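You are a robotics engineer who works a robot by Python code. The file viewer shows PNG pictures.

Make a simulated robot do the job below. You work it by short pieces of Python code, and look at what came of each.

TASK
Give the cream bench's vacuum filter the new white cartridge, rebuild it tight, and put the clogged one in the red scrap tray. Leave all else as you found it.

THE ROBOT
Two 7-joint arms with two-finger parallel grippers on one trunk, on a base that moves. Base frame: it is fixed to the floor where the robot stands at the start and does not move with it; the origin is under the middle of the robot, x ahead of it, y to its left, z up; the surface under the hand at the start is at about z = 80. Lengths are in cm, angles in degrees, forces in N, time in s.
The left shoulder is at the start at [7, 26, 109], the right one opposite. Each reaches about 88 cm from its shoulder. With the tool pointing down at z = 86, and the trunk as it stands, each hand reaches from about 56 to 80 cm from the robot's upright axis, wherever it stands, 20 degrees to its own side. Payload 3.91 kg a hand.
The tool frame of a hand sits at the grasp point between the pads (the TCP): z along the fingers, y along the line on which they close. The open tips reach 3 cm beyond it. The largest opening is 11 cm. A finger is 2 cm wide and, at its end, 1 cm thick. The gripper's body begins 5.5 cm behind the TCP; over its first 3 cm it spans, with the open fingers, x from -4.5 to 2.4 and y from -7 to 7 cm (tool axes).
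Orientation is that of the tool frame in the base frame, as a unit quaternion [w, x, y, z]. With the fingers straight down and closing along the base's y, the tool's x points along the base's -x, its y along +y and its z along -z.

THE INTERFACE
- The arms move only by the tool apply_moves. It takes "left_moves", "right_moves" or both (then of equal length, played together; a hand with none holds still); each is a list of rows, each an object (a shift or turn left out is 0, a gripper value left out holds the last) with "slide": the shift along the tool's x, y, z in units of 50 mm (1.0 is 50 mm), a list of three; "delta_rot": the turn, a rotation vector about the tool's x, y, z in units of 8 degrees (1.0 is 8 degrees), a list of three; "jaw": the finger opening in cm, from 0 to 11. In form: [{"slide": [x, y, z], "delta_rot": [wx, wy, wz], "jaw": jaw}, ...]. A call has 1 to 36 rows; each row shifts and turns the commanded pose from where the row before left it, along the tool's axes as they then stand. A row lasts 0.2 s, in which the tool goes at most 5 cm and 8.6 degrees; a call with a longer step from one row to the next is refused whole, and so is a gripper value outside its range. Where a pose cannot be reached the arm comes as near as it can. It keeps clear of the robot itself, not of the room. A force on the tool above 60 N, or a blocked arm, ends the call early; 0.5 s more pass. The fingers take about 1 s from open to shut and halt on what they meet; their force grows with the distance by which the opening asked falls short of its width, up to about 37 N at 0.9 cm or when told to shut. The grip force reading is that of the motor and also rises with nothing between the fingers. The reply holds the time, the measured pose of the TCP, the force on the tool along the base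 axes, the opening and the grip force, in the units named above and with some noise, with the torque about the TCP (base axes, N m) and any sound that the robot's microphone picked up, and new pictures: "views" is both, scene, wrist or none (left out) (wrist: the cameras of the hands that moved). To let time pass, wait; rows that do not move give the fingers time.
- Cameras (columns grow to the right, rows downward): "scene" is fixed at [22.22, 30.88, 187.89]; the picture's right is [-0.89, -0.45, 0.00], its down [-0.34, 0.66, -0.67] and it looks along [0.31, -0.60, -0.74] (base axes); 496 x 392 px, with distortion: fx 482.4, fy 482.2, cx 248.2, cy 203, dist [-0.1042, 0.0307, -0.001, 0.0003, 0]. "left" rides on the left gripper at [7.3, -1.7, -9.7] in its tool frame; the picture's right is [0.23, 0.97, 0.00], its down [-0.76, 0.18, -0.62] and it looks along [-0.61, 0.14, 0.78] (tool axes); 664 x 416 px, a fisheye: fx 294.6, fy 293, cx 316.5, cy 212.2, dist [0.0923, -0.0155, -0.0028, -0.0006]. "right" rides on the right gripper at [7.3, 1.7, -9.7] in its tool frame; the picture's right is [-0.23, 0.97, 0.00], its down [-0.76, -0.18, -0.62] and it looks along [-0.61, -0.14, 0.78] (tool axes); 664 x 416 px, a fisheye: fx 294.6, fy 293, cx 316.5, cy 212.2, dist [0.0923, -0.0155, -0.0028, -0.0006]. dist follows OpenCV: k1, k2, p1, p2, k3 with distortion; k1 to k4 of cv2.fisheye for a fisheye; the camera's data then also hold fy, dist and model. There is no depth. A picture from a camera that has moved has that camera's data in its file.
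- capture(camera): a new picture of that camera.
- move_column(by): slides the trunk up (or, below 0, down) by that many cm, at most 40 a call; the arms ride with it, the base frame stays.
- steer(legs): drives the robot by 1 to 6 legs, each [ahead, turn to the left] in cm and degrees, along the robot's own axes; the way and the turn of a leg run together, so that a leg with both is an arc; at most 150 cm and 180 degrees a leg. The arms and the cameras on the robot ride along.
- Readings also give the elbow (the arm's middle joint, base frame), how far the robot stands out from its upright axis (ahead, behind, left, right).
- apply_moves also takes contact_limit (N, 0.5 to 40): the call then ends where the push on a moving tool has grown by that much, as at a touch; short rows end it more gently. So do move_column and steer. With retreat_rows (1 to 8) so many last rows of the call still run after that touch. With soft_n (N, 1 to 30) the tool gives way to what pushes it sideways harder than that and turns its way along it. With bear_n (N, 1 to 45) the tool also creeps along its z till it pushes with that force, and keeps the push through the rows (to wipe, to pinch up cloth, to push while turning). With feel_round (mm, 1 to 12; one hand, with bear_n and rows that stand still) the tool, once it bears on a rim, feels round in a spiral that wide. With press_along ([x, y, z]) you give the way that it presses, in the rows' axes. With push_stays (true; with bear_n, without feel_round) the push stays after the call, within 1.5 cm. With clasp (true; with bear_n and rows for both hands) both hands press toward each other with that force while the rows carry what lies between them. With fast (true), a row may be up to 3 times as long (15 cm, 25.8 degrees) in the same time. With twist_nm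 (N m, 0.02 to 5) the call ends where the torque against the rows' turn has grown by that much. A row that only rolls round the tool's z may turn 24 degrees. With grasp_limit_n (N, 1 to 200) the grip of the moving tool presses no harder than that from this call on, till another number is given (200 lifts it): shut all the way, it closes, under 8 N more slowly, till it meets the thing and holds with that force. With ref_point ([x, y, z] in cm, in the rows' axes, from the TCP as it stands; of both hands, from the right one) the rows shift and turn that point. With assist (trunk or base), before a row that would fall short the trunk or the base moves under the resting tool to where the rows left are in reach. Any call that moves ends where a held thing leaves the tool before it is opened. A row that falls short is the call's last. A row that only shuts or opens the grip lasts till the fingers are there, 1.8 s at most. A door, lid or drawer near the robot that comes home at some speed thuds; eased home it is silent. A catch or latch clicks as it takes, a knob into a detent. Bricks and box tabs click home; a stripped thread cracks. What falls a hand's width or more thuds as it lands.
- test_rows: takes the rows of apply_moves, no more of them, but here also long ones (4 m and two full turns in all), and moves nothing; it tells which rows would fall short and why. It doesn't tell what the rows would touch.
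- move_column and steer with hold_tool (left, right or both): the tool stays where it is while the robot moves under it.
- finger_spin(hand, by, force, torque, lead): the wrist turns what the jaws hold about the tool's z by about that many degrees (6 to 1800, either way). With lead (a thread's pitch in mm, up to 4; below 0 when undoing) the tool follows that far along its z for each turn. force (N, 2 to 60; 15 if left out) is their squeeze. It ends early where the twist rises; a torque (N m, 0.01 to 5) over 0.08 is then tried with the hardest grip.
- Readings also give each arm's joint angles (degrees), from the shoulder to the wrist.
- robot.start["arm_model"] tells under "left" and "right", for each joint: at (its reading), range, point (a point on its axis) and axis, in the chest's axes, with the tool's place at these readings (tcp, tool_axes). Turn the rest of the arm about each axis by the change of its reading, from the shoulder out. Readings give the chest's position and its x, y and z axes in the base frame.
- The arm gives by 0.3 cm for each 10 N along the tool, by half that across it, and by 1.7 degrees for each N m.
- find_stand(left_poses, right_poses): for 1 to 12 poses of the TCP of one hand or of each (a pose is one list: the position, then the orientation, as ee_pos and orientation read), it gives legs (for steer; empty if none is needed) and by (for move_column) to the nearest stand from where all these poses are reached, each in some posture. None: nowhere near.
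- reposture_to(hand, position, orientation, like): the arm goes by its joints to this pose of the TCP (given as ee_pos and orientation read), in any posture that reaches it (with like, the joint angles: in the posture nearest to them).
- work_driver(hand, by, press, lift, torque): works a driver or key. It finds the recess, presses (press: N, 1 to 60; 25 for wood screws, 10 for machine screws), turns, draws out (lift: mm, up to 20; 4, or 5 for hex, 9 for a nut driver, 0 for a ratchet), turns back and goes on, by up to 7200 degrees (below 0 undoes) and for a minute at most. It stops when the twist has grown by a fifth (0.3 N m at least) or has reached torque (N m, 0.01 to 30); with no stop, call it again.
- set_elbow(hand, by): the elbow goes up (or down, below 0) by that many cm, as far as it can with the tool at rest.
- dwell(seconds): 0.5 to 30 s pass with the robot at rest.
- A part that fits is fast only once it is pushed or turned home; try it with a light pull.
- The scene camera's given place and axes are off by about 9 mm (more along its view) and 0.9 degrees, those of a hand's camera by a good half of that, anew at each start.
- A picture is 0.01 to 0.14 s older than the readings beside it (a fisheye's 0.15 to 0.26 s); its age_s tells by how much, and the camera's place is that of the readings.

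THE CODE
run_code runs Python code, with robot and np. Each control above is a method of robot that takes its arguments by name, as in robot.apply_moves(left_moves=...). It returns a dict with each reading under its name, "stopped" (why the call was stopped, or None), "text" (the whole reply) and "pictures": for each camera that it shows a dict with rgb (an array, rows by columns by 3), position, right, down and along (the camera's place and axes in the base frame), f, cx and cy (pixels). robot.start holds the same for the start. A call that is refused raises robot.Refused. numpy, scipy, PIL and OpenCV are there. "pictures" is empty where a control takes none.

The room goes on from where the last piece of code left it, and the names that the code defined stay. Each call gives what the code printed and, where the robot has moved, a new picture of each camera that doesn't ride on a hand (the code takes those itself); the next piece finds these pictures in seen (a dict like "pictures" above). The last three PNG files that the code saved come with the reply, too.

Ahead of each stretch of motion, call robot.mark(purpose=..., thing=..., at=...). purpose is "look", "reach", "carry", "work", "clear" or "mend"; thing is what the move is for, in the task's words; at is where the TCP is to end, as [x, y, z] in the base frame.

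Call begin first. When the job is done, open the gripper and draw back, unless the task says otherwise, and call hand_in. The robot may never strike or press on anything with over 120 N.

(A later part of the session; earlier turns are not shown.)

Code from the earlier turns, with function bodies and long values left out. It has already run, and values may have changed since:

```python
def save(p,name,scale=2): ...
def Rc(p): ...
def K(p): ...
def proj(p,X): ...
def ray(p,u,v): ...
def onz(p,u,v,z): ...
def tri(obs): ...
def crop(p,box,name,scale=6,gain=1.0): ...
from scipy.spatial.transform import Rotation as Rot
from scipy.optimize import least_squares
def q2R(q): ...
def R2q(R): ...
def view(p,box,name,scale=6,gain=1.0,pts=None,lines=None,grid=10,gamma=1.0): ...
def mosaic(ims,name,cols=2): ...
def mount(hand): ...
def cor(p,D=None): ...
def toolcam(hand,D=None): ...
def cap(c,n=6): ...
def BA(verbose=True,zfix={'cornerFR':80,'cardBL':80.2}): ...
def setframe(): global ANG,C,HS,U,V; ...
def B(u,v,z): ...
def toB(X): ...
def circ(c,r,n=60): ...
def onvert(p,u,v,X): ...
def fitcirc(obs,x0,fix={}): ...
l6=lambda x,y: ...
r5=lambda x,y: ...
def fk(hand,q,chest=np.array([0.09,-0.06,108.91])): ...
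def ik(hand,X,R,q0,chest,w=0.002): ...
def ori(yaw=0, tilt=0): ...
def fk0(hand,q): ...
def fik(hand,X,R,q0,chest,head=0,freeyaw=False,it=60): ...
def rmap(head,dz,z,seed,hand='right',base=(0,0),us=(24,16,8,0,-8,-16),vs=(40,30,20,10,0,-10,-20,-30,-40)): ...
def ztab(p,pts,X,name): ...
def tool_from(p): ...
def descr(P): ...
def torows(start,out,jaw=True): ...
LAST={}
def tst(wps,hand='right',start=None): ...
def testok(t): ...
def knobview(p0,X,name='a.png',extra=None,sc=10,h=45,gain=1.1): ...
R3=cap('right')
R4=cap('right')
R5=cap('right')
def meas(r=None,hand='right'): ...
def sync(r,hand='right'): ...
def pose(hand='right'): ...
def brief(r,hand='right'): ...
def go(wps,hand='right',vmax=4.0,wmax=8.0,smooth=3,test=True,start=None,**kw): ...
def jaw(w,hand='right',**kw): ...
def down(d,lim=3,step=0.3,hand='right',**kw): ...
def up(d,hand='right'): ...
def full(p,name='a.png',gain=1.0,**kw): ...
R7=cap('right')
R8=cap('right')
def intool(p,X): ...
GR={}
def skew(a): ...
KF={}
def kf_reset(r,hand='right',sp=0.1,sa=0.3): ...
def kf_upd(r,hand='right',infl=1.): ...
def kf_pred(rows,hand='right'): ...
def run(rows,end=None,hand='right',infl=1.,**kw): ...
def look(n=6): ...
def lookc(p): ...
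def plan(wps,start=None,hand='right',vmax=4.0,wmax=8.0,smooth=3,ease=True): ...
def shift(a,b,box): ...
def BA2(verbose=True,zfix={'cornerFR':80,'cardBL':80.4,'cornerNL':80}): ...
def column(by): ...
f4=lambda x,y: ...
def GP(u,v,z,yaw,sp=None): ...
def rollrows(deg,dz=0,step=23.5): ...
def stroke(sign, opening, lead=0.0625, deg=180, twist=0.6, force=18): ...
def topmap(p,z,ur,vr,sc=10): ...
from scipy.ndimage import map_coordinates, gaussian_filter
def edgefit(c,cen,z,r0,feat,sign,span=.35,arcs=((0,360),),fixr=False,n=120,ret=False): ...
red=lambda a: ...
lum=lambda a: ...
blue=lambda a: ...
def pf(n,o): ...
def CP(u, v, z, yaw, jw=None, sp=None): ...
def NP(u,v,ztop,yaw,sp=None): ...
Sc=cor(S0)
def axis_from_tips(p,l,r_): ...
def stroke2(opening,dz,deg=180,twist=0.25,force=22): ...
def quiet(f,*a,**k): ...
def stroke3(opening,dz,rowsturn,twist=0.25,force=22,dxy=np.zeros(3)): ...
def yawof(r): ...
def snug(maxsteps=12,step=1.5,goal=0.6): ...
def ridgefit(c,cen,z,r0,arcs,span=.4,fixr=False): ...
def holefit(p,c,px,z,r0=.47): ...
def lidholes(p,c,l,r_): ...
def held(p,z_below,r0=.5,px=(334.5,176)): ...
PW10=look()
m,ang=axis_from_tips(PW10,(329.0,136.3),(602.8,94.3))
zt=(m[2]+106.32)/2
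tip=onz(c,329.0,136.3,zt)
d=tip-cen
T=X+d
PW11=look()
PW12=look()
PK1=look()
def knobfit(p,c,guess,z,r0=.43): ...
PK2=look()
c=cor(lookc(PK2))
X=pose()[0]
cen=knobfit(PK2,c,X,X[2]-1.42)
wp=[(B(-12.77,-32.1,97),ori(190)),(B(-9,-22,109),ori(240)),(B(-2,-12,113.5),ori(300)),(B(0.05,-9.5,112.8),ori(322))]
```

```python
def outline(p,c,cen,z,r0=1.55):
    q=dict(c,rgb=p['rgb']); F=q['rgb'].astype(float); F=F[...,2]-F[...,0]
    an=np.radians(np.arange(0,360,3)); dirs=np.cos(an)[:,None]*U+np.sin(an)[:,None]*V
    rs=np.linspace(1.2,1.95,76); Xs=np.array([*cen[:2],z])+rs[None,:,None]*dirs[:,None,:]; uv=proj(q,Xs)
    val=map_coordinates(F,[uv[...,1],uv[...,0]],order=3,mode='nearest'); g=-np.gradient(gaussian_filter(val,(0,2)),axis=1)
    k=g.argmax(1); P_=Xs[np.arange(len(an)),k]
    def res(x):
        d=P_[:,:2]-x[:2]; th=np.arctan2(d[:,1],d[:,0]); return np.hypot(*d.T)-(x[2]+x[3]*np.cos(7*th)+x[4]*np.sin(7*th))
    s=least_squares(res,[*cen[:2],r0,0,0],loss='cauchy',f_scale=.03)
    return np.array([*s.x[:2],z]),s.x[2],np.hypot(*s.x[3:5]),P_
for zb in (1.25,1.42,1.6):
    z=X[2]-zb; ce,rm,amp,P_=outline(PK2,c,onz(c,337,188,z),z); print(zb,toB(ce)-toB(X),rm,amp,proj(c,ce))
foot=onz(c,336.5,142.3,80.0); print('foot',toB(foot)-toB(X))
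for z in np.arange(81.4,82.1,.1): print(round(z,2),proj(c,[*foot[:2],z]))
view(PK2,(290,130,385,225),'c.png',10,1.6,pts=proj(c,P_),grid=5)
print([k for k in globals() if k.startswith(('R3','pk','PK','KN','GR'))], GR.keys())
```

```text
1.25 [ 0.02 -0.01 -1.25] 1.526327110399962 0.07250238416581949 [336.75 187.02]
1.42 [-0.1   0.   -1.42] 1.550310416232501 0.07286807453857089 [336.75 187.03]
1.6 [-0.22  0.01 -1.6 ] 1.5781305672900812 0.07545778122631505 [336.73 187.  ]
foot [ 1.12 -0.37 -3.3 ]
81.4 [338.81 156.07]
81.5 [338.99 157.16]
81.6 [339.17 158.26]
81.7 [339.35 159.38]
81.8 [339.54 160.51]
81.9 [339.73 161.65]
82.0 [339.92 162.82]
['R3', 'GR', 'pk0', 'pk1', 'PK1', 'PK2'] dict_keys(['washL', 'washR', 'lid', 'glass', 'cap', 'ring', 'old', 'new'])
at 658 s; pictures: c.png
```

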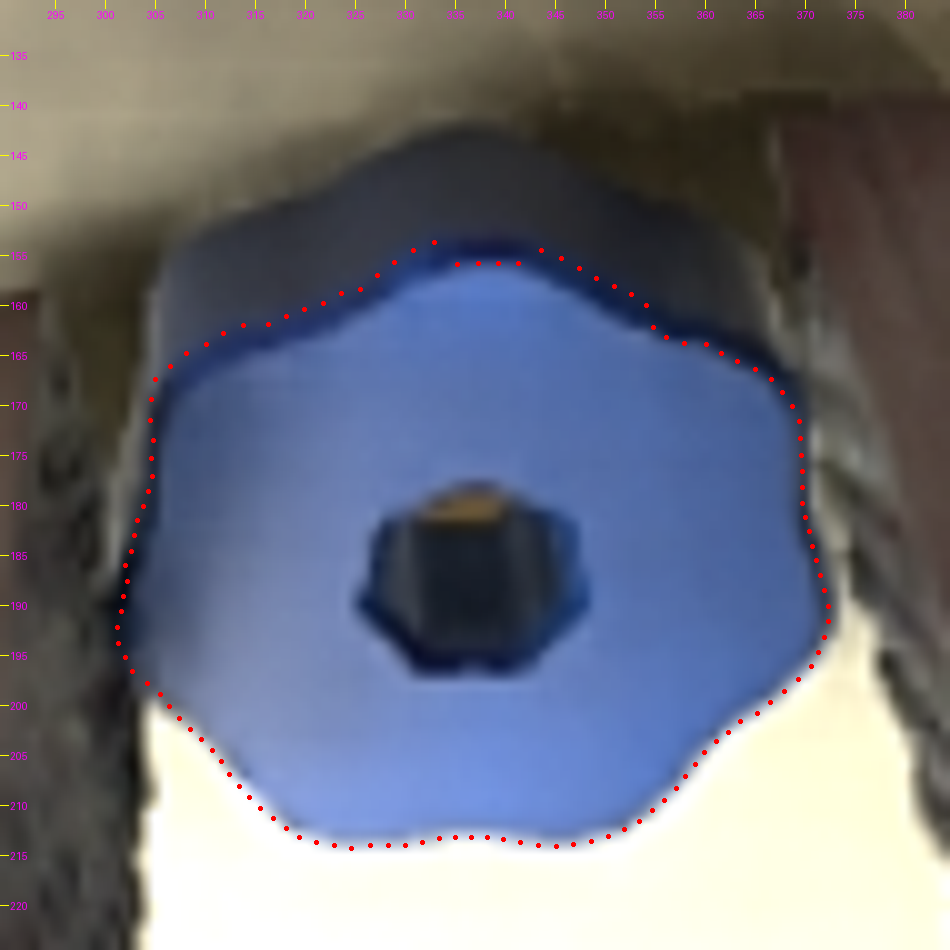

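```python
print(type(R3), R3.keys() if isinstance(R3,dict) else len(R3))
pics=[(k,v) for k,v in list(globals().items()) if isinstance(v,dict) and 'rgb' in v and v.get('cam')=='right']
print([(k,np.round(toB(v['position']),1).tolist()) for k,v in pics])
```

```text
<class 'dict'> dict_keys(['position', 'right', 'down', 'along', 'f', 'cx', 'cy', 'fy', 'dist', 'model', 'age_s', 'rgb', 'cam'])
[('c', [-5.8, -32.8, 92.6]), ('R0', [-7.5, -16.3, 126.6]), ('p', [22.3, -37.2, 107.0]), ('Rcc', [-6.9, -17.2, 126.2]), ('cb', [5.9, -7.3, 111.2]), ('q', [6.0, -7.2, 111.1]), ('R1', [0.2, -2.6, 126.6]), ('R2', [-1.6, 2.2, 120.3]), ('R3', [-1.5, 2.1, 117.1]), ('R4', [1.9, 16.8, 117.0]), ('R5', [-6.1, 13.5, 117.9]), ('R6', [-5.6, -44.6, 94.3]), ('R7', [-5.5, -44.8, 92.7]), ('R8', [-5.5, -44.7, 92.8]), ('R9', [7.6, 8.0, 119.6]), ('pw', [8.0, -32.6, 100.4]), ('pw2', [7.9, -32.5, 100.4]), ('pk0', [7.4, -1.7, 111.2]), ('pk1', [-4.0, -6.4, 111.5]), ('pa', [3.3, -6.8, 111.4]), ('p1', [7.2, -1.6, 119.8]), ('p2', [7.2, -1.6, 119.8]), ('pl', [7.4, -1.7, 122.4]), ('pl2', [24.7, -24.6, 96.1]), ('pl3', [24.6, -24.6, 94.6]), ('pl4', [24.6, -24.5, 94.6]), ('PG0', [5.1, -7.0, 116.8]), ('c2', [6.1, -6.7, 116.3]), ('pg', [5.1, -7.6, 114.0]), ('pg1', [22.4, -37.3, 107.8]), ('pg2', [22.3, -37.1, 106.9]), ('pg3', [22.3, -37.1, 106.9]), ('PW0', [7.3, -1.6, 115.3]), ('ca', [6.1, -6.7, 116.3]), ('cc_', [6.1, -7.3, 113.6]), ('cd', [7.0, -0.6, 114.9]), ('pb', [-0.4, -7.6, 111.4]), ('PWING', [19.1, -16.6, 94.2]), ('PC0', [7.3, -1.7, 113.3]), ('pw0', [3.8, -46.9, 98.6]), ('PCAP', [3.7, -47.0, 94.4]), ('PR0', [7.2, -1.5, 113.8]), ('PRING', [3.7, -46.9, 94.3]), ('PO0', [7.3, -1.8, 111.7]), ('pc', [7.2, -1.8, 122.3]), ('PN0', [26.8, -28.3, 107.3]), ('PN1', [35.1, -33.8, 104.4]), ('g', [7.2, -1.9, 116.4]), ('PN2', [5.8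, -1.3, 109.1]), ('PR2', [7.2, -1.7, 111.4]), ('PC2', [7.5, -1.8, 116.0]), ('tc', [-46.9, 21.3, -9.3]), ('PC3', [7.1, -2.0, 112.8]), ('PW1', [-6.0, -28.1, 96.8]), ('PW2', [-5.3, -28.4, 93.0]), ('PTOP', [-0.3, -7.6, 120.1]), ('PG5', [22.1, -37.3, 112.3]), ('PG6', [22.3, -37.1, 106.9]), ('PG7', [5.0, -7.3, 128.8]), ('PG8', [4.9, -7.5, 113.9]), ('c8', [6.0, -7.2, 113.5]), ('q7', [6.0, -7.2, 113.5]), ('q6', [6.0, -7.2, 113.5]), ('pp', [7.4, -1.7, 122.4]), ('PG9', [5.1, -7.4, 111.8]), ('PG10', [5.1, -7.4, 111.8]), ('PG11', [5.1, -7.4, 111.6]), ('PL1', [24.6, -24.8, 99.0]), ('PL2', [24.5, -24.6, 94.4]), ('PL3', [10.8, -2.0, 121.1]), ('PL4', [7.4, -1.7, 119.1]), ('PL5', [7.3, -1.8, 117.9]), ('PL6', [7.5, -1.7, 116.2]), ('PL7', [7.2, -1.8, 116.4]), ('PL8', [7.3, -1.7, 116.3]), ('PW3', [-5.4, -28.2, 92.8]), ('PW4', [7.4, -11.1, 121.8]), ('PW5', [7.3, -11.1, 118.6]), ('PW6', [7.3, -11.1, 116.0]), ('PW7', [7.3, -11.1, 116.0]), ('PW8', [-5.2, -39.0, 94.7]), ('PW9', [-5.3, -39.1, 93.0]), ('PW10', [7.2, 7.5, 122.2]), ('PW11', [7.4, 7.6, 116.4]), ('PW12', [7.5, 7.6, 116.3]), ('PK1', [-5.3, -33.8, 95.4]), ('PK2', [-5.5, -33.8, 93.1])]
at 658 s; pictures: none, as the robot has not moved
```

```python
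bx=(285,125,390,235)
mosaic([view(q_,bx,None,5,1.4) for q_ in (R3,R4,R5,R7,R8,PK2)],'a.png',3)
```

```text
at 658 s; pictures: a.png
```

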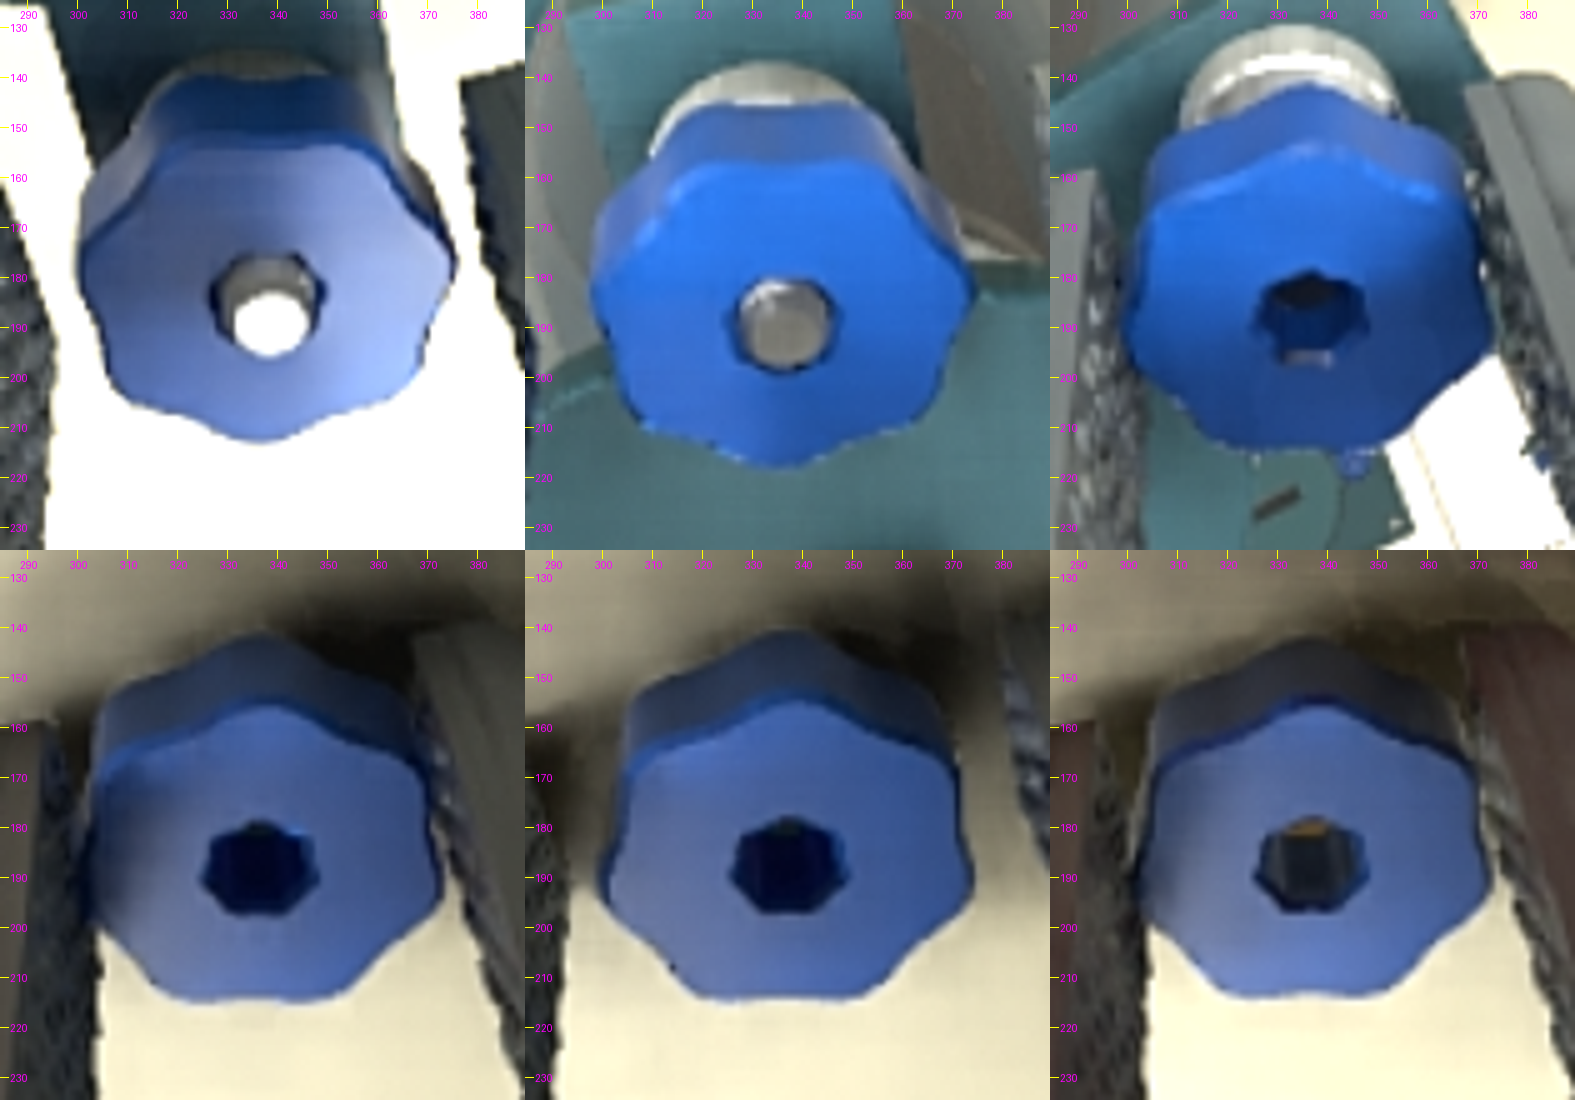

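```python
for nm,q_ in (('R7',R7),('R5',R5),('PK2',PK2)):
    z=X[2]-1.27; ce,rm,amp,P_=outline(q_,c,onz(c,337,188,z),z); print(nm,toB(ce)-toB(X),rm,amp,proj(c,ce))
    if nm=='R7': RM=rm
    zb=(1.27+9.6)*RM/rm-9.6; print('   depth',zb,toB(onz(c,*proj(c,ce),X[2]-zb))-toB(X))
print(toB(c['position'])-toB(X))
```

```text
R7 [-0.01  0.02 -1.27] 1.5754125847215887 0.0793952938212214 [336.25 187.38]
   depth 1.2699999999999996 [-0.01  0.02 -1.27]
R5 [ 0.01  0.   -1.27] 1.569554332090378 0.075437885522671 [336.45 186.87]
   depth 1.3105715207172537 [-0.01  0.01 -1.31]
PK2 [ 0.   -0.01 -1.27] 1.5290192859019738 0.07259984047158799 [336.75 187.02]
   depth 1.599816087225955 [-0.22  0.01 -1.6 ]
[ 7.02 -0.69  9.29]
at 658 s; pictures: none, as the robot has not moved
```

```python
EK=np.array([-0.2,0.0,1.58])  # knob top centre in the tool frame
robot.mark(purpose='carry',thing='blue knob',at=B(0.0,-9.5,107.8).tolist())
Rk=ori(322); T=B(0.03,-9.5,113.6)-Rk@np.array([EK[0],EK[1],0])
wp=[(B(-12.79,-32.08,97),ori(195)),(B(-9,-22,109.5),ori(245)),(B(-2.5,-12.5,114),ori(300)),(T,Rk)]
r=go(wp,vmax=3.8)
PK3=look(); c=cor(lookc(PK3))
view(PK3,(240,60,440,230),'a.png',5,1.1,pts=[proj(c,B(0.03,-9.5,106.33)),proj(c,pose()[0]+pose()[1]@EK)],lines=[proj(c,circ(B(0.03,-9.5,104.05),1.2))])
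u_,v_=proj(c,B(0.03,-9.5,106.33))
view(PK3,(u_-25,v_-40,u_+25,v_+15),'b.png',18,1.0,grid=5)
```

```text
t 663.0 B[ -0.1   -9.38 113.59] yaw -38.0 zaxis [-0. -0.] | cap [ -0.11  -9.41 113.59] ee [  0.03  -9.33 113.55] 
    F [-0.03  0.09 -0.2 ] M [-0.01  0.01  0.01] grip 3.32 19.9 q [  15.  138.  -12.  123.  -67.   41. -168.] chest 115.66
    innov [ 0.09  0.01 -0.03] [ 0.01 -0.18 -0.12]
at 663 s; pictures: scene, a.png, b.png
```

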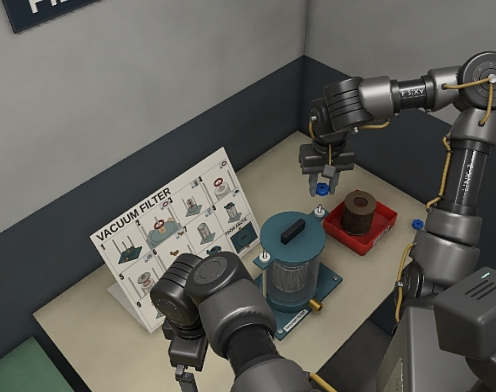

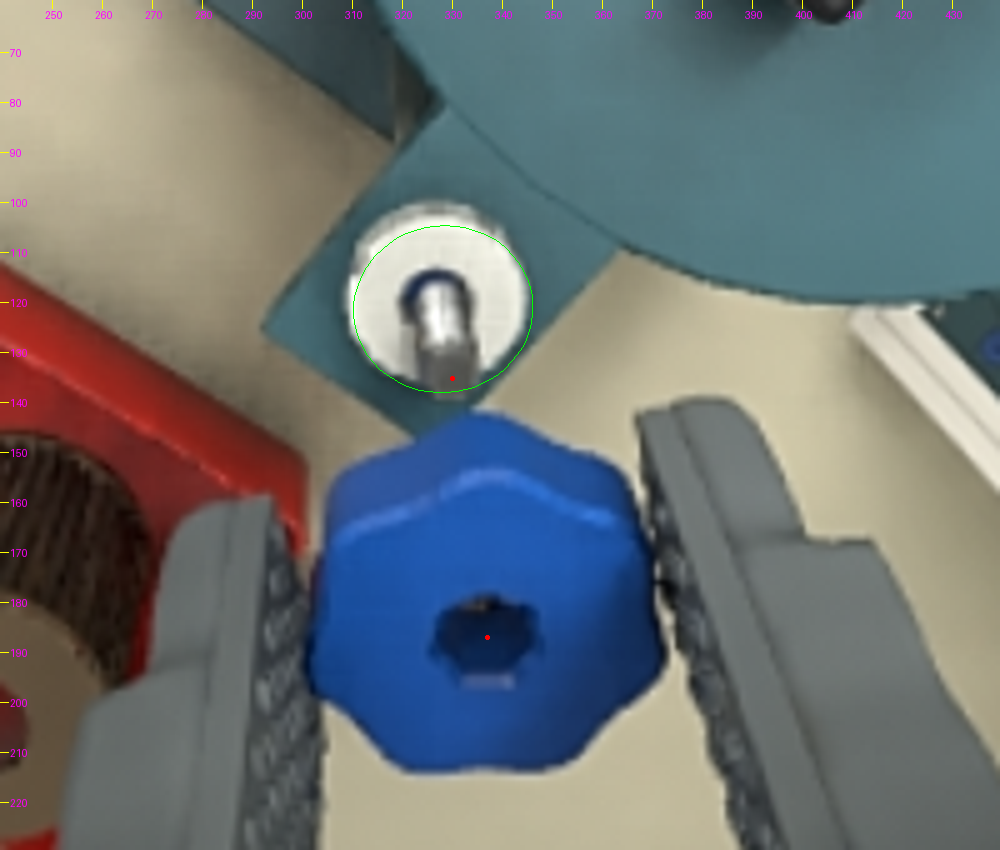

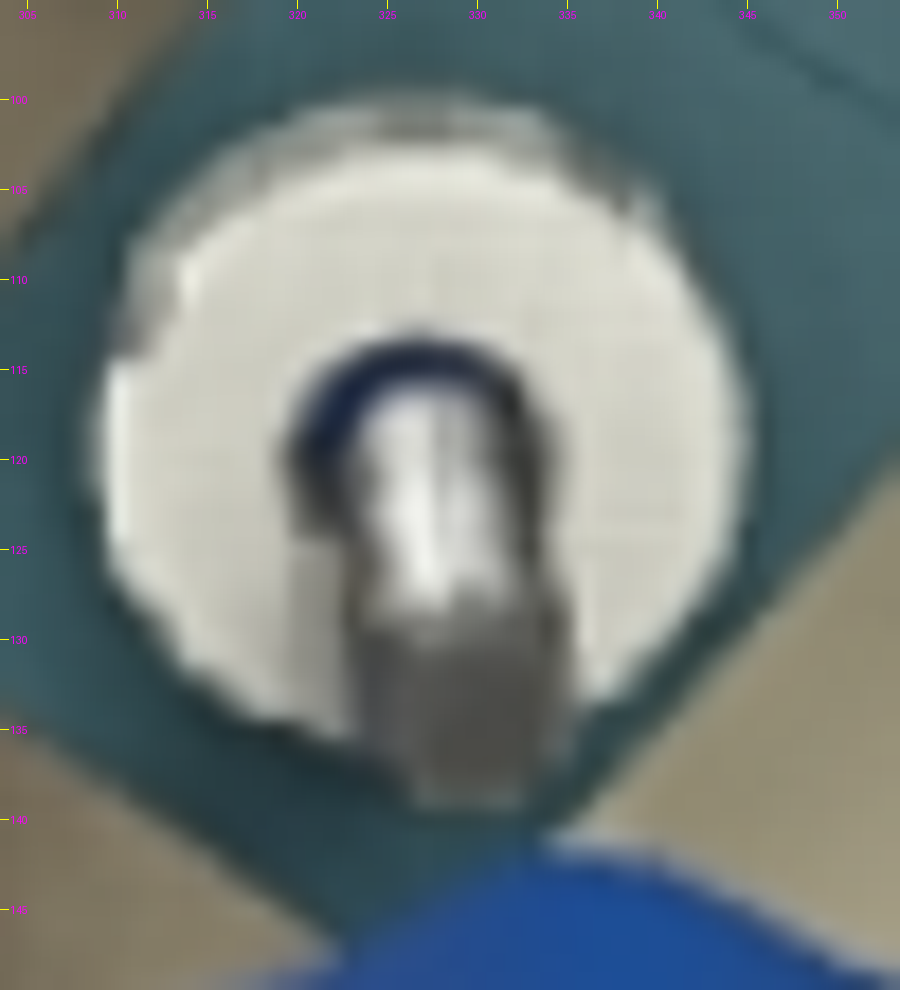

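```python
tip=onz(c,329.3,134.7,106.33); X,R=pose(); d=tip-(X+R@EK); d[2]=0; print(toB(tip),d@U,d@V)
assert np.linalg.norm(d)<.3
T=X+d; T[2]=110.15
r=go([(T,R)],vmax=1.1,smooth=1,test=False)
r=run([{'slide':[0,0,.2/5]}]*14,contact_limit=5,soft_n=1.5)
PK4=look(); view(PK4,(280,110,400,230),'a.png',7,1.3)
```

```text
[ -0.02  -9.5  106.33] -0.08072687435061777 0.0008492029164069534
t 664.3 B[ -0.22  -9.39 110.16] yaw -38.0 zaxis [0. 0.] | cap [ -0.33  -9.39 110.13] ee [ -0.32  -9.44 110.21] 
    F [ 0.35 -0.09 -0.2 ] M [-0.02 -0.01 -0.03] grip 3.32 19.5 q [  15.  134.  -14.  127.  -66.   36. -164.] chest 115.66
    innov [-0.15 -0.04  0.02] [-0.02 -0.26 -0.11]
t 667.3 B[ -0.16  -9.38 108.01] yaw -38.0 zaxis [0. 0.] | cap [ -0.14  -9.38 108.01] ee [ -0.18  -9.38 108.01] 
    F [-0.51  1.52  0.3 ] M [ 0.03 -0.06 -0.01] grip 3.32 20.3 q [  14.  132.  -15.  128.  -65.   32. -163.] chest 115.65
   >> stopped in row 13 (right hand): the force on the tool changed by as much as was asked; the commanded pose now lies on the row's line, as far along as the tool got ["stopped in row 13 (right hand): the force on the tool changed by as much as was asked; the commanded pose now lies on the row's line, as far along as the tool got"]
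    innov [0.06 0.   0.45] [ 0.   -0.2  -0.11]
at 667 s; pictures: scene, a.png
```

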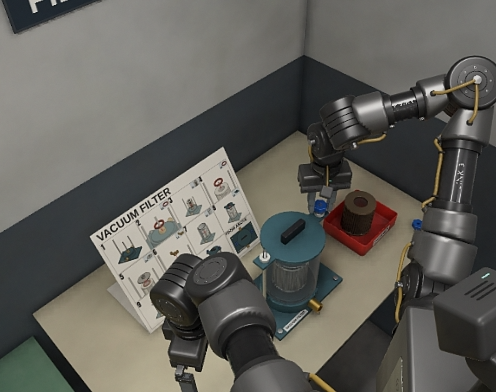

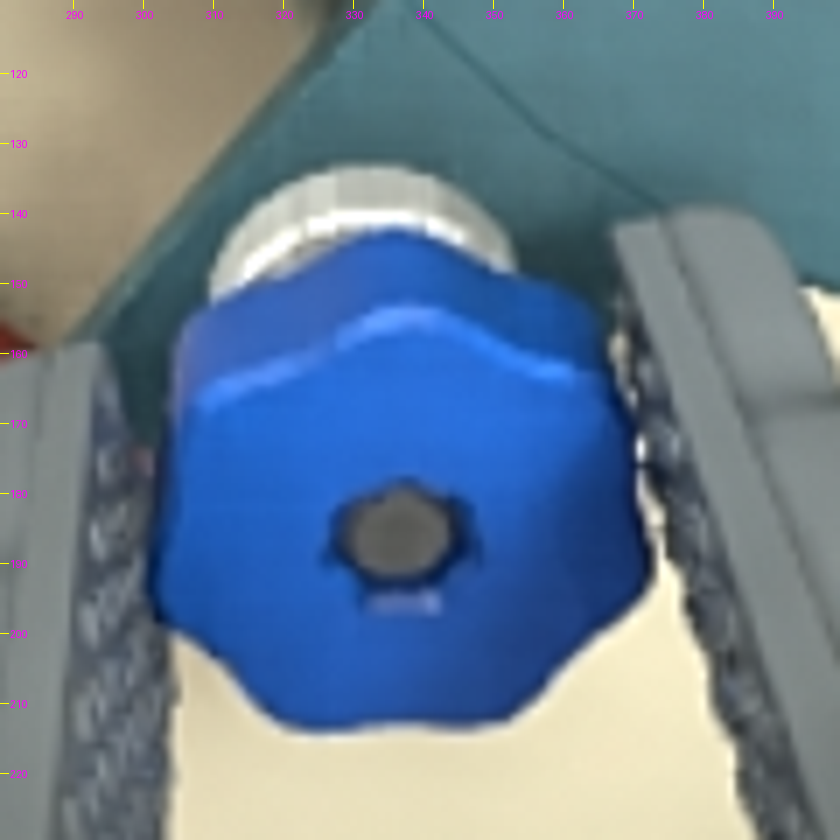

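```python
robot.mark(purpose='work',thing='blue knob',at=B(0,-9.5,107.3).tolist())
def eccrows(deg,e,dz=0,step=8.4):
    n=int(np.ceil(abs(deg)/step)); a=np.radians(deg/n); Rz=Rot.from_rotvec([0,0,a]).as_matrix(); e=np.array([e[0],e[1],0.])
    s=e-Rz@e+[0,0,dz/n]
    return [{'slide':(s/5).tolist(),'delta_rot':[0,0,deg/n/8]} for i in range(n)]
r=run([{'slide':[0,0,.1/5]}]*2)
X,R=pose(); e=np.array([EK[0],EK[1],0]); AX=X+R@e
rows=rollrows(310)
try:
    r=robot.apply_moves(right_moves=rows,ref_point=e.tolist(),twist_nm=0.25)
    print('ref ok',r['stopped'])
    if not r['stopped']:
        kf_pred(rows,'right'); KF['right'][0]=AX-KF['right'][1]@e; kf_upd(r,'right',3)
    else: kf_reset(r)
    brief(r,'right')
except robot.Refused as ex:
    print('refused',ex)
    r=run(eccrows(300,e),twist_nm=0.25,infl=3)
PK5=look(); view(PK5,(280,110,400,230),'a.png',7,1.3)
```

```text
t 667.7 B[ -0.16  -9.38 107.91] yaw -38.0 zaxis [0. 0.] | cap [ -0.15  -9.39 108.  ] ee [ -0.19  -9.38 108.01] 
    F [0.91 1.05 2.9 ] M [ 0.03 -0.02  0.02] grip 3.32 19.5 q [  14.  132.  -15.  128.  -65.   32. -163.] chest 115.66
    innov [-0.01 -0.    0.2 ] [ 0.01 -0.21 -0.1 ]
ref ok None
t 671.0 B[ -0.21  -9.55 107.91] yaw 11.9 zaxis [0. 0.] | cap [ -0.32  -9.46 107.86] ee [ -0.25  -9.6  107.92] 
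    F [1.45 0.7  2.8 ] M [-0.13 -0.09  0.05] grip 3.32 19.7 q [ 16. 129. -14. 128. -69.  32. 147.] chest 115.7
at 671 s; pictures: scene, a.png
```

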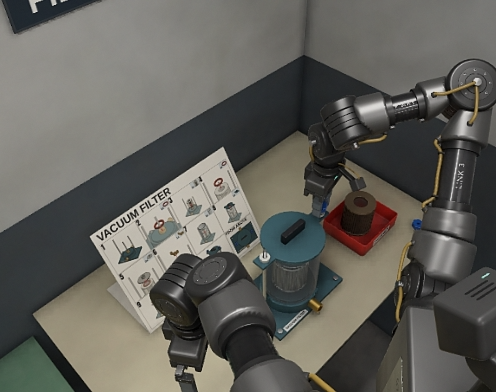

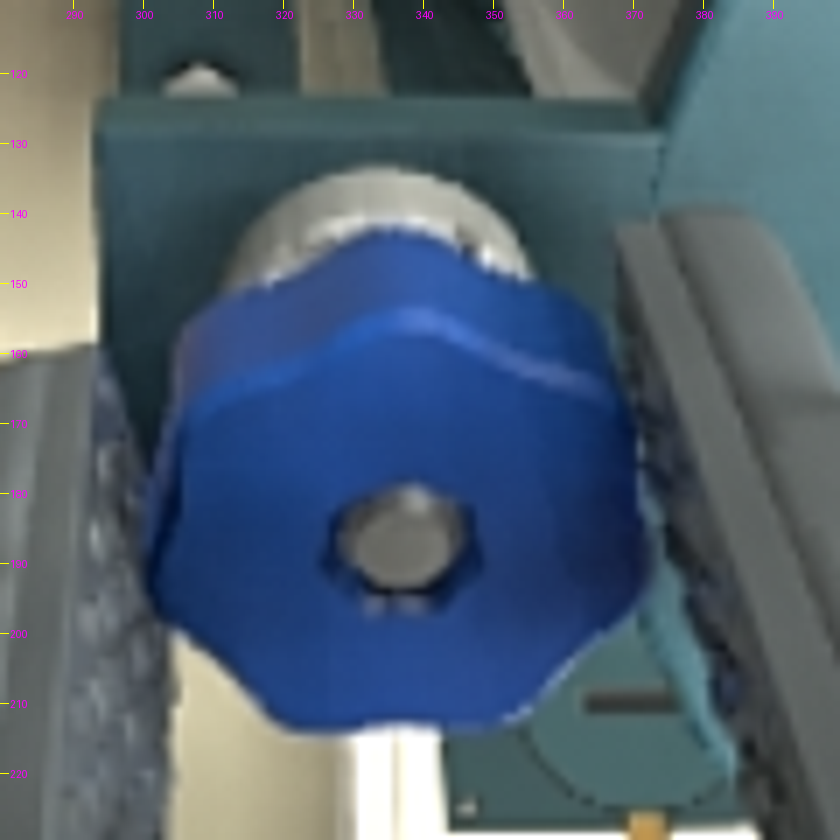

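```python
def stroke4(dz,back=310,rowsturn=None,twist=0.2,force=22,dxy=np.zeros(3),opening=4.3):
    R=pose()[1]; s=R.T@dxy+[0,0,dz]
    rows=[{'jaw':opening},{'slide':(s/5).tolist()}]+rollrows(-back)+[{'jaw':0}]
    r=run(rows,grasp_limit_n=force,infl=3)
    if r['stopped']: return r
    LAST['p']=look()
    return run(rowsturn or rollrows(back),twist_nm=twist,infl=3)
X,R=pose(); dxy=R@e; dxy[2]=0
r=stroke4(0.3,dxy=dxy)
PK6=look(); mosaic([view(LAST['p'],(280,110,400,230),None,6,1.3),view(PK6,(280,110,400,230),None,6,1.3)],'a.png',2)
```

```text
t 675.7 B[ -0.01  -9.51 107.61] yaw -38.0 zaxis [0. 0.] | cap [ -0.08  -9.48 107.51] ee [ -0.02  -9.61 107.62] 
    F [-1.21  1.07  0.9 ] M [-0.    0.01 -0.01] grip 3.29 20.4 q [  14.  133.  -18.  128.  -61.   31. -163.] chest 115.71
    innov [-0.04 -0.04 -0.04] [ 0.03 -0.57  0.2 ]
t 679.0 B[ -0.01  -9.51 107.6 ] yaw 11.9 zaxis [0. 0.] | cap [  0.01  -9.49 107.55] ee [  0.01  -9.52 107.53] 
    F [ 1.5   3.36 -0.1 ] M [ 0.   -0.06  0.01] grip 3.29 19.5 q [ 15. 129. -14. 128. -68.  31. 147.] chest 115.67
    innov [ 0.02  0.   -0.07] [-0.18 -0.36 -0.14]
at 679 s; pictures: scene, a.png
```

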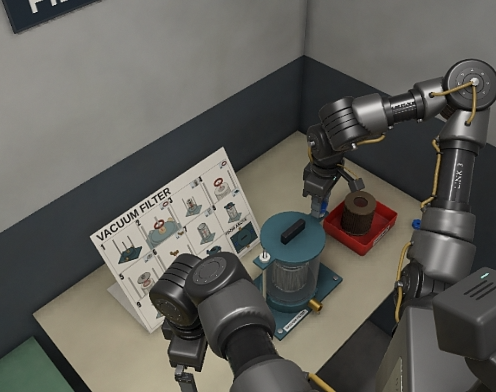

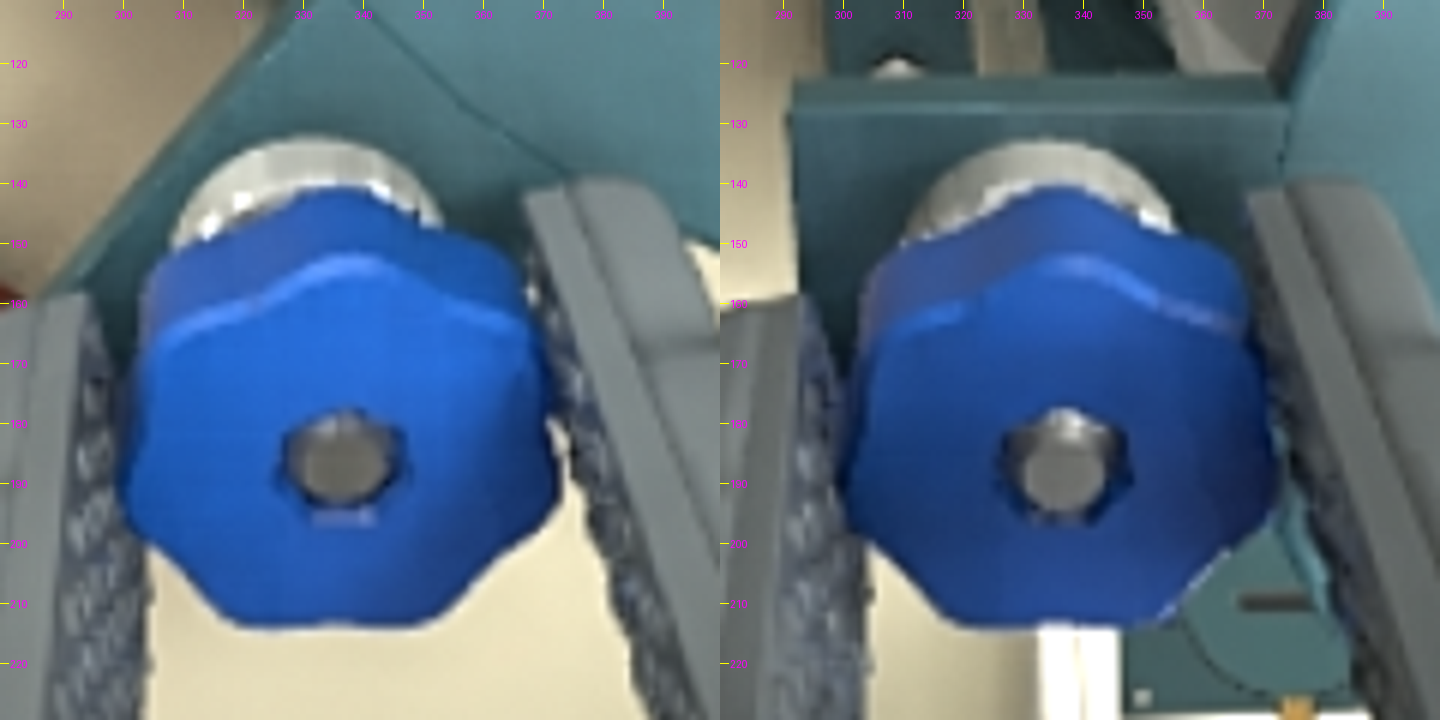

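```python
ims=[]
for k in range(2):
    r=stroke4(0.108,dxy=np.array([0,0.02,0]) if k==0 else np.zeros(3))
    ims.append(view(look(),(280,110,400,230),None,6,1.3))
    if r['stopped']: kf_reset(r); break
mosaic(ims,'a.png',2)
s=cap('scene',4); view(s,(240,180,360,330),'b.png',6,1.3)
```

```text
t 684.0 B[ -0.02  -9.49 107.49] yaw -38.1 zaxis [0. 0.] | cap [ -0.04  -9.47 107.42] ee [ -0.06  -9.49 107.48] 
    F [0.94 0.95 0.8 ] M [-0.01  0.01 -0.02] grip 3.26 20.5 q [  14.  134.  -18.  128.  -60.   32. -163.] chest 115.67
    innov [-0.03  0.01 -0.05] [ 0.2  -0.43 -0.15]
t 687.3 B[ -0.02  -9.49 107.48] yaw 11.9 zaxis [0. 0.] | cap [ -0.07  -9.44 107.25] ee [ -0.02  -9.66 107.31] 
    F [ 0.92 -0.85  0.4 ] M [-0.07 -0.02  0.05] grip 3.22 19.1 q [ 15. 129. -14. 128. -68.  30. 147.] chest 115.74
    innov [-0.03 -0.07 -0.21] [-0.16 -0.59 -0.11]
t 692.0 B[ -0.02  -9.5  107.37] yaw -38.1 zaxis [0. 0.] | cap [ -0.03  -9.61 107.38] ee [  0.02  -9.67 107.31] 
    F [1.51 2.1  0.4 ] M [-0.02  0.   -0.06] grip 3.14 19.4 q [  14.  133.  -18.  128.  -61.   31. -163.] chest 115.61
    innov [ 0.01 -0.15 -0.02] [ 0.2  -0.42  0.1 ]
t 695.3 B[ -0.02  -9.5  107.35] yaw 11.9 zaxis [0. 0.] | cap [  0.01  -9.48 107.17] ee [  0.04  -9.56 107.23] 
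    F [-0.33  1.58 -0.9 ] M [-0.07  0.1   0.04] grip 3.11 20.9 q [ 15. 128. -14. 128. -68.  31. 147.] chest 115.63
    innov [ 0.05 -0.02 -0.17] [-0.17 -0.08 -0.02]
at 695 s; pictures: scene, a.png, b.png
```

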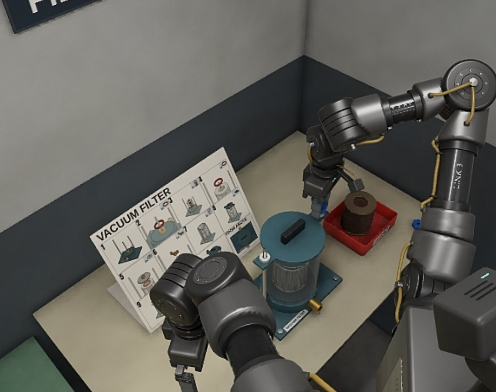

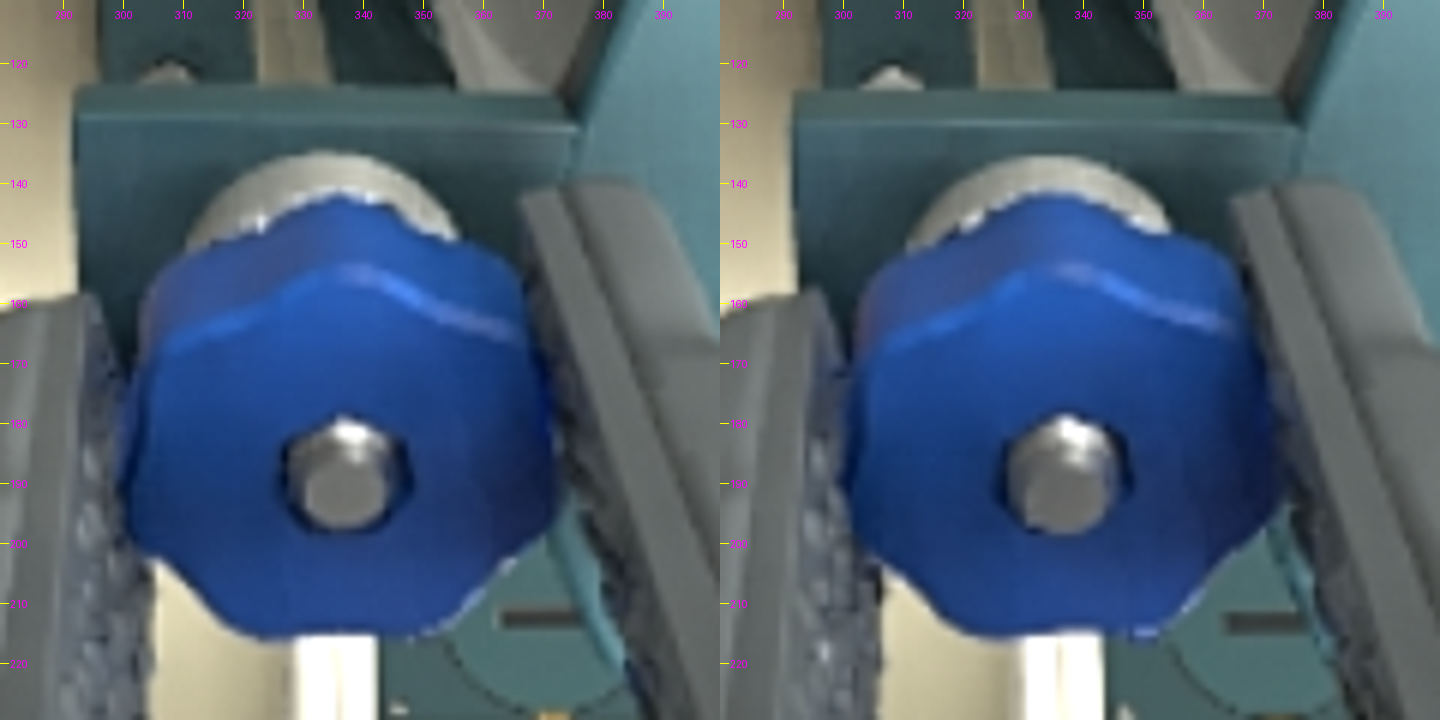

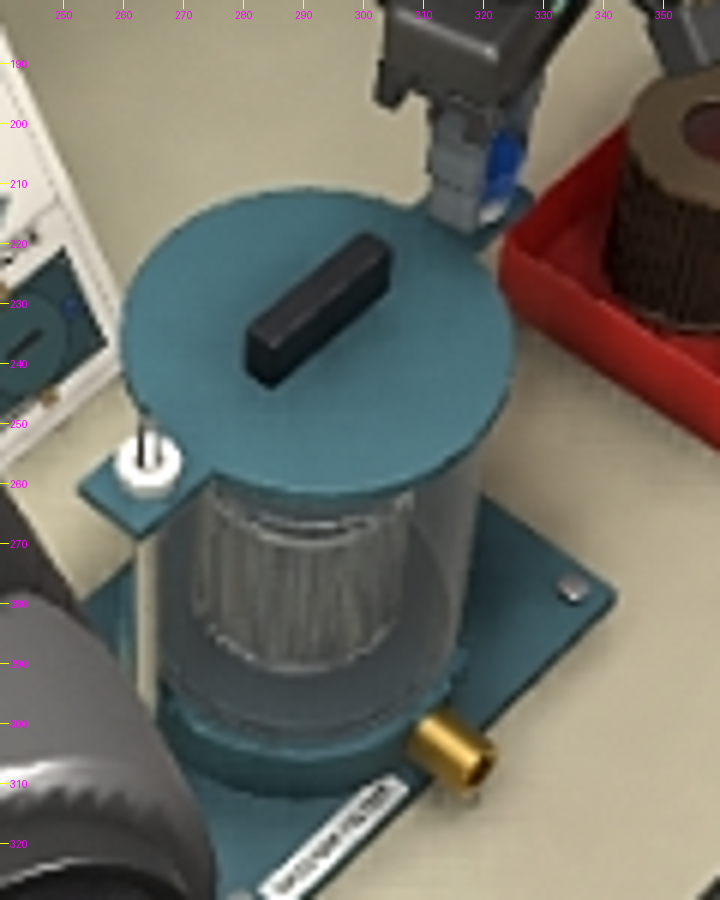

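```python
S_before=cap('scene',6)
r=stroke4(0.1,back=308.6,rowsturn=rollrows(140)+rollrows(130,step=5),twist=0.2,force=200)
if r['stopped']: kf_reset(r)
print('yaw',yawof(r),r['right_moment'])
PK7=look(); view(PK7,(280,110,400,230),'a.png',6,1.3)
s=cap('scene',6); mosaic([view(S_before,(245,230,295,280),None,14,1.3),view(s,(245,230,295,280),None,14,1.3)],'b.png',2)
```

```text
t 700.6 B[ -0.01  -9.51 107.25] yaw -39.5 zaxis [0. 0.] | cap [  0.01  -9.52 107.15] ee [  0.15  -9.64 107.19] 
    F [ 0.61 -0.85 -0.1 ] M [-0.01 -0.08  0.01] grip 3.14 37.1 q [  14.  133.  -18.  128.  -61.   31. -162.] chest 115.76
    innov [ 0.1  -0.08 -0.08] [ 0.16 -0.5   0.24]
t 707.4 B[ -0.01  -9.51 107.23] yaw 50.6 zaxis [0. 0.] | cap [  0.04  -9.55 107.  ] ee [  0.05  -9.49 107.14] 
    F [ 0.99 -2.3  -0.2 ] M [0.2  0.18 0.06] grip 3.06 36.5 q [ 15. 129. -14. 128. -68.  31. 108.] chest 115.58
    innov [ 0.06 -0.01 -0.18] [0.19 0.04 0.09]
yaw 50.6924025807176 [0.25, 0.1, 0.06]
at 707 s; pictures: scene, a.png, b.png
```

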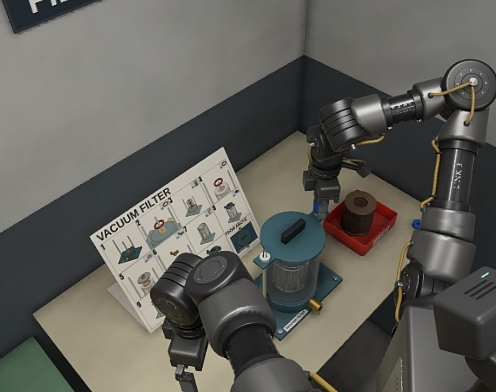

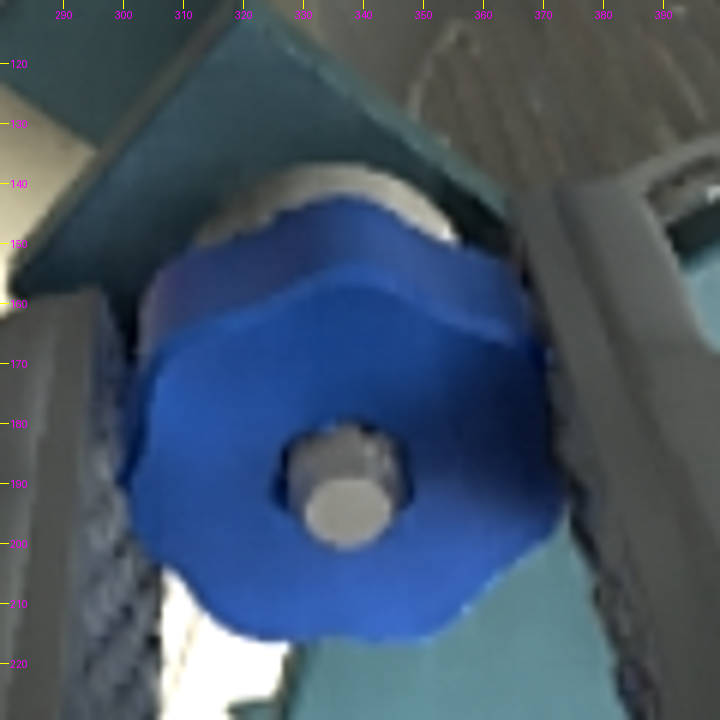

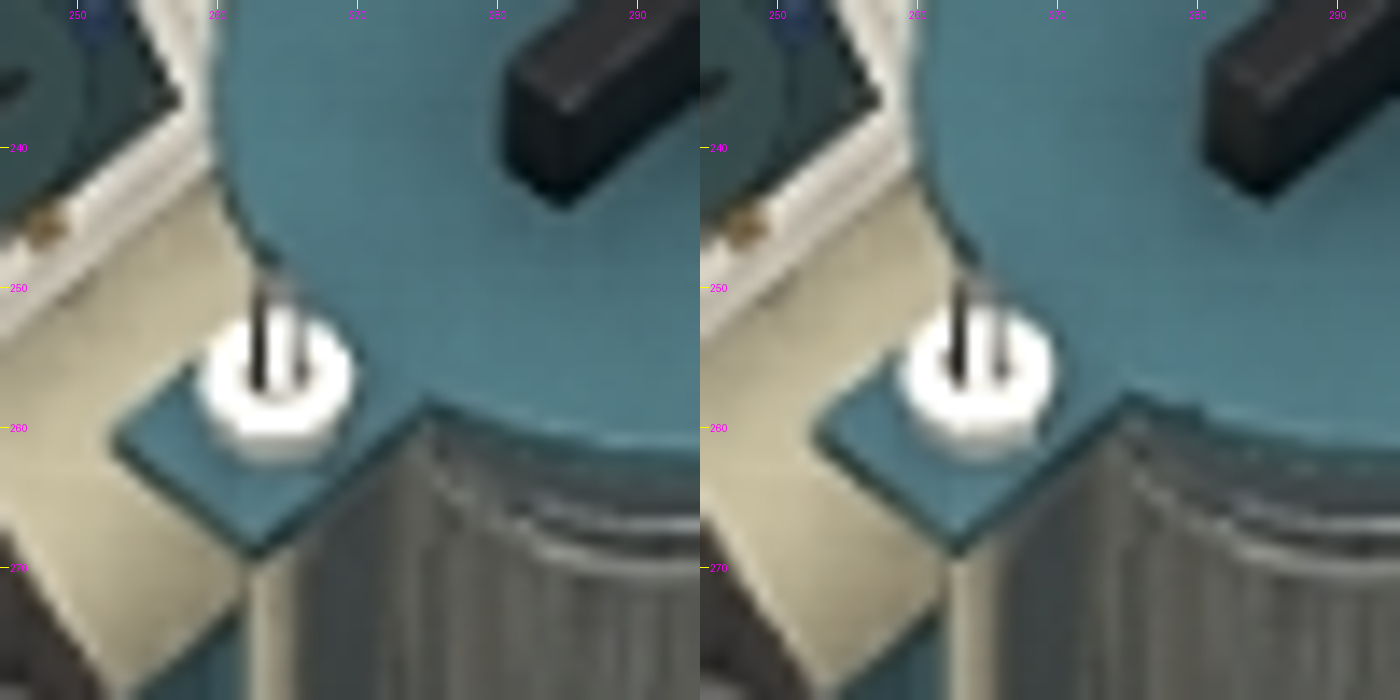

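```python
import cv2
def shift(pa,pb,box):
    x0,y0,x1,y1=box; A=pa['rgb'].astype(np.float32).mean(2); Bm=pb['rgb'].astype(np.float32).mean(2)
    yy,xx=np.mgrid[y0:y1,x0:x1]; A=gaussian_filter(A,.7); Bm=gaussian_filter(Bm,.7)
    f=lambda x:(map_coordinates(Bm,[yy+x[1],xx+x[0]],order=3)*x[2]+x[3]-A[y0:y1,x0:x1]).ravel()
    return least_squares(f,[0,0,1,0],loss='soft_l1',f_scale=3).x[:2]
S2=cap('scene',12)
for nm,bx in (('earL',(250,257,268,272)),('handle',(278,228,295,247)),('plate',(325,268,345,288)),('card',(235,225,258,250))):
    print(nm,shift(S_before,S2,bx))
print('px per cm up',proj(Sc,B(0,9.3,104))-proj(Sc,B(0,9.3,103)))
full(PK7,'a.png')
```

```text
earL [ 0.08 -0.71]
handle [ 0.03 -0.35]
plate [0.   0.02]
card [ 0. -0.]
px per cm up [ 0.06 -2.7 ]
at 707 s; pictures: a.png
```

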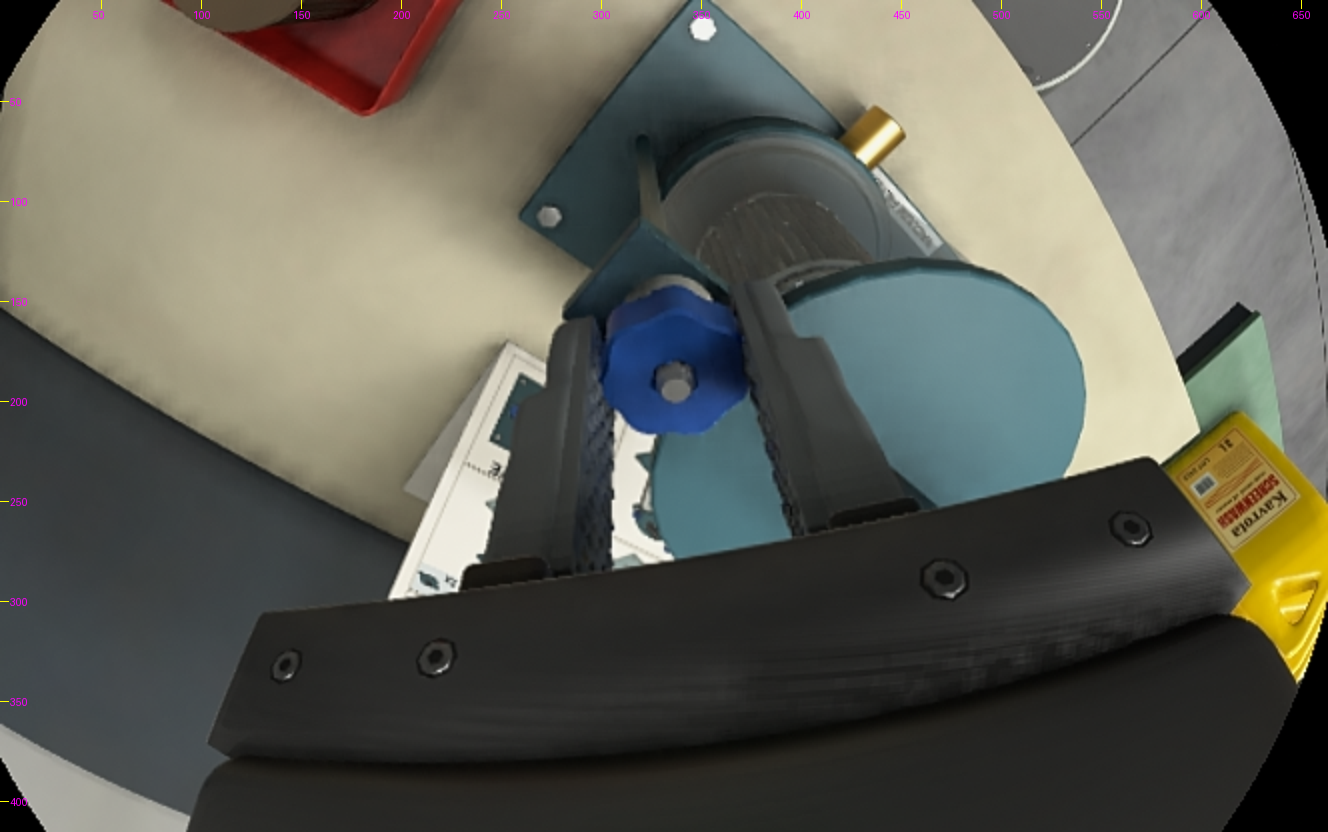

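```python
robot.mark(purpose='mend',thing='blue knob',at=pose()[0].tolist())
r=run(rollrows(-90,step=15),infl=3)
S3=cap('scene',12)
for nm,bx in (('earL',(250,257,268,272)),('handle',(278,228,295,247)),('plate',(325,268,345,288))):
    print(nm,shift(S_before,S3,bx))
```

```text
t 708.9 B[ -0.    -9.51 107.23] yaw 140.6 zaxis [0. 0.] | cap [ -0.04  -9.53 107.1 ] ee [  0.05  -9.49 107.17] 
    F [ 2.66 -1.31  0.3 ] M [-0.07  0.36 -0.04] grip 3.06 36.9 q [ 14. 130. -15. 128. -66.  31.  18.] chest 115.56
    innov [ 0.01 -0.   -0.1 ] [ 0.15  0.19 -0.03]
earL [0.04 0.08]
handle [0.01 0.02]
plate [0.   0.06]
at 709 s; pictures: scene
```

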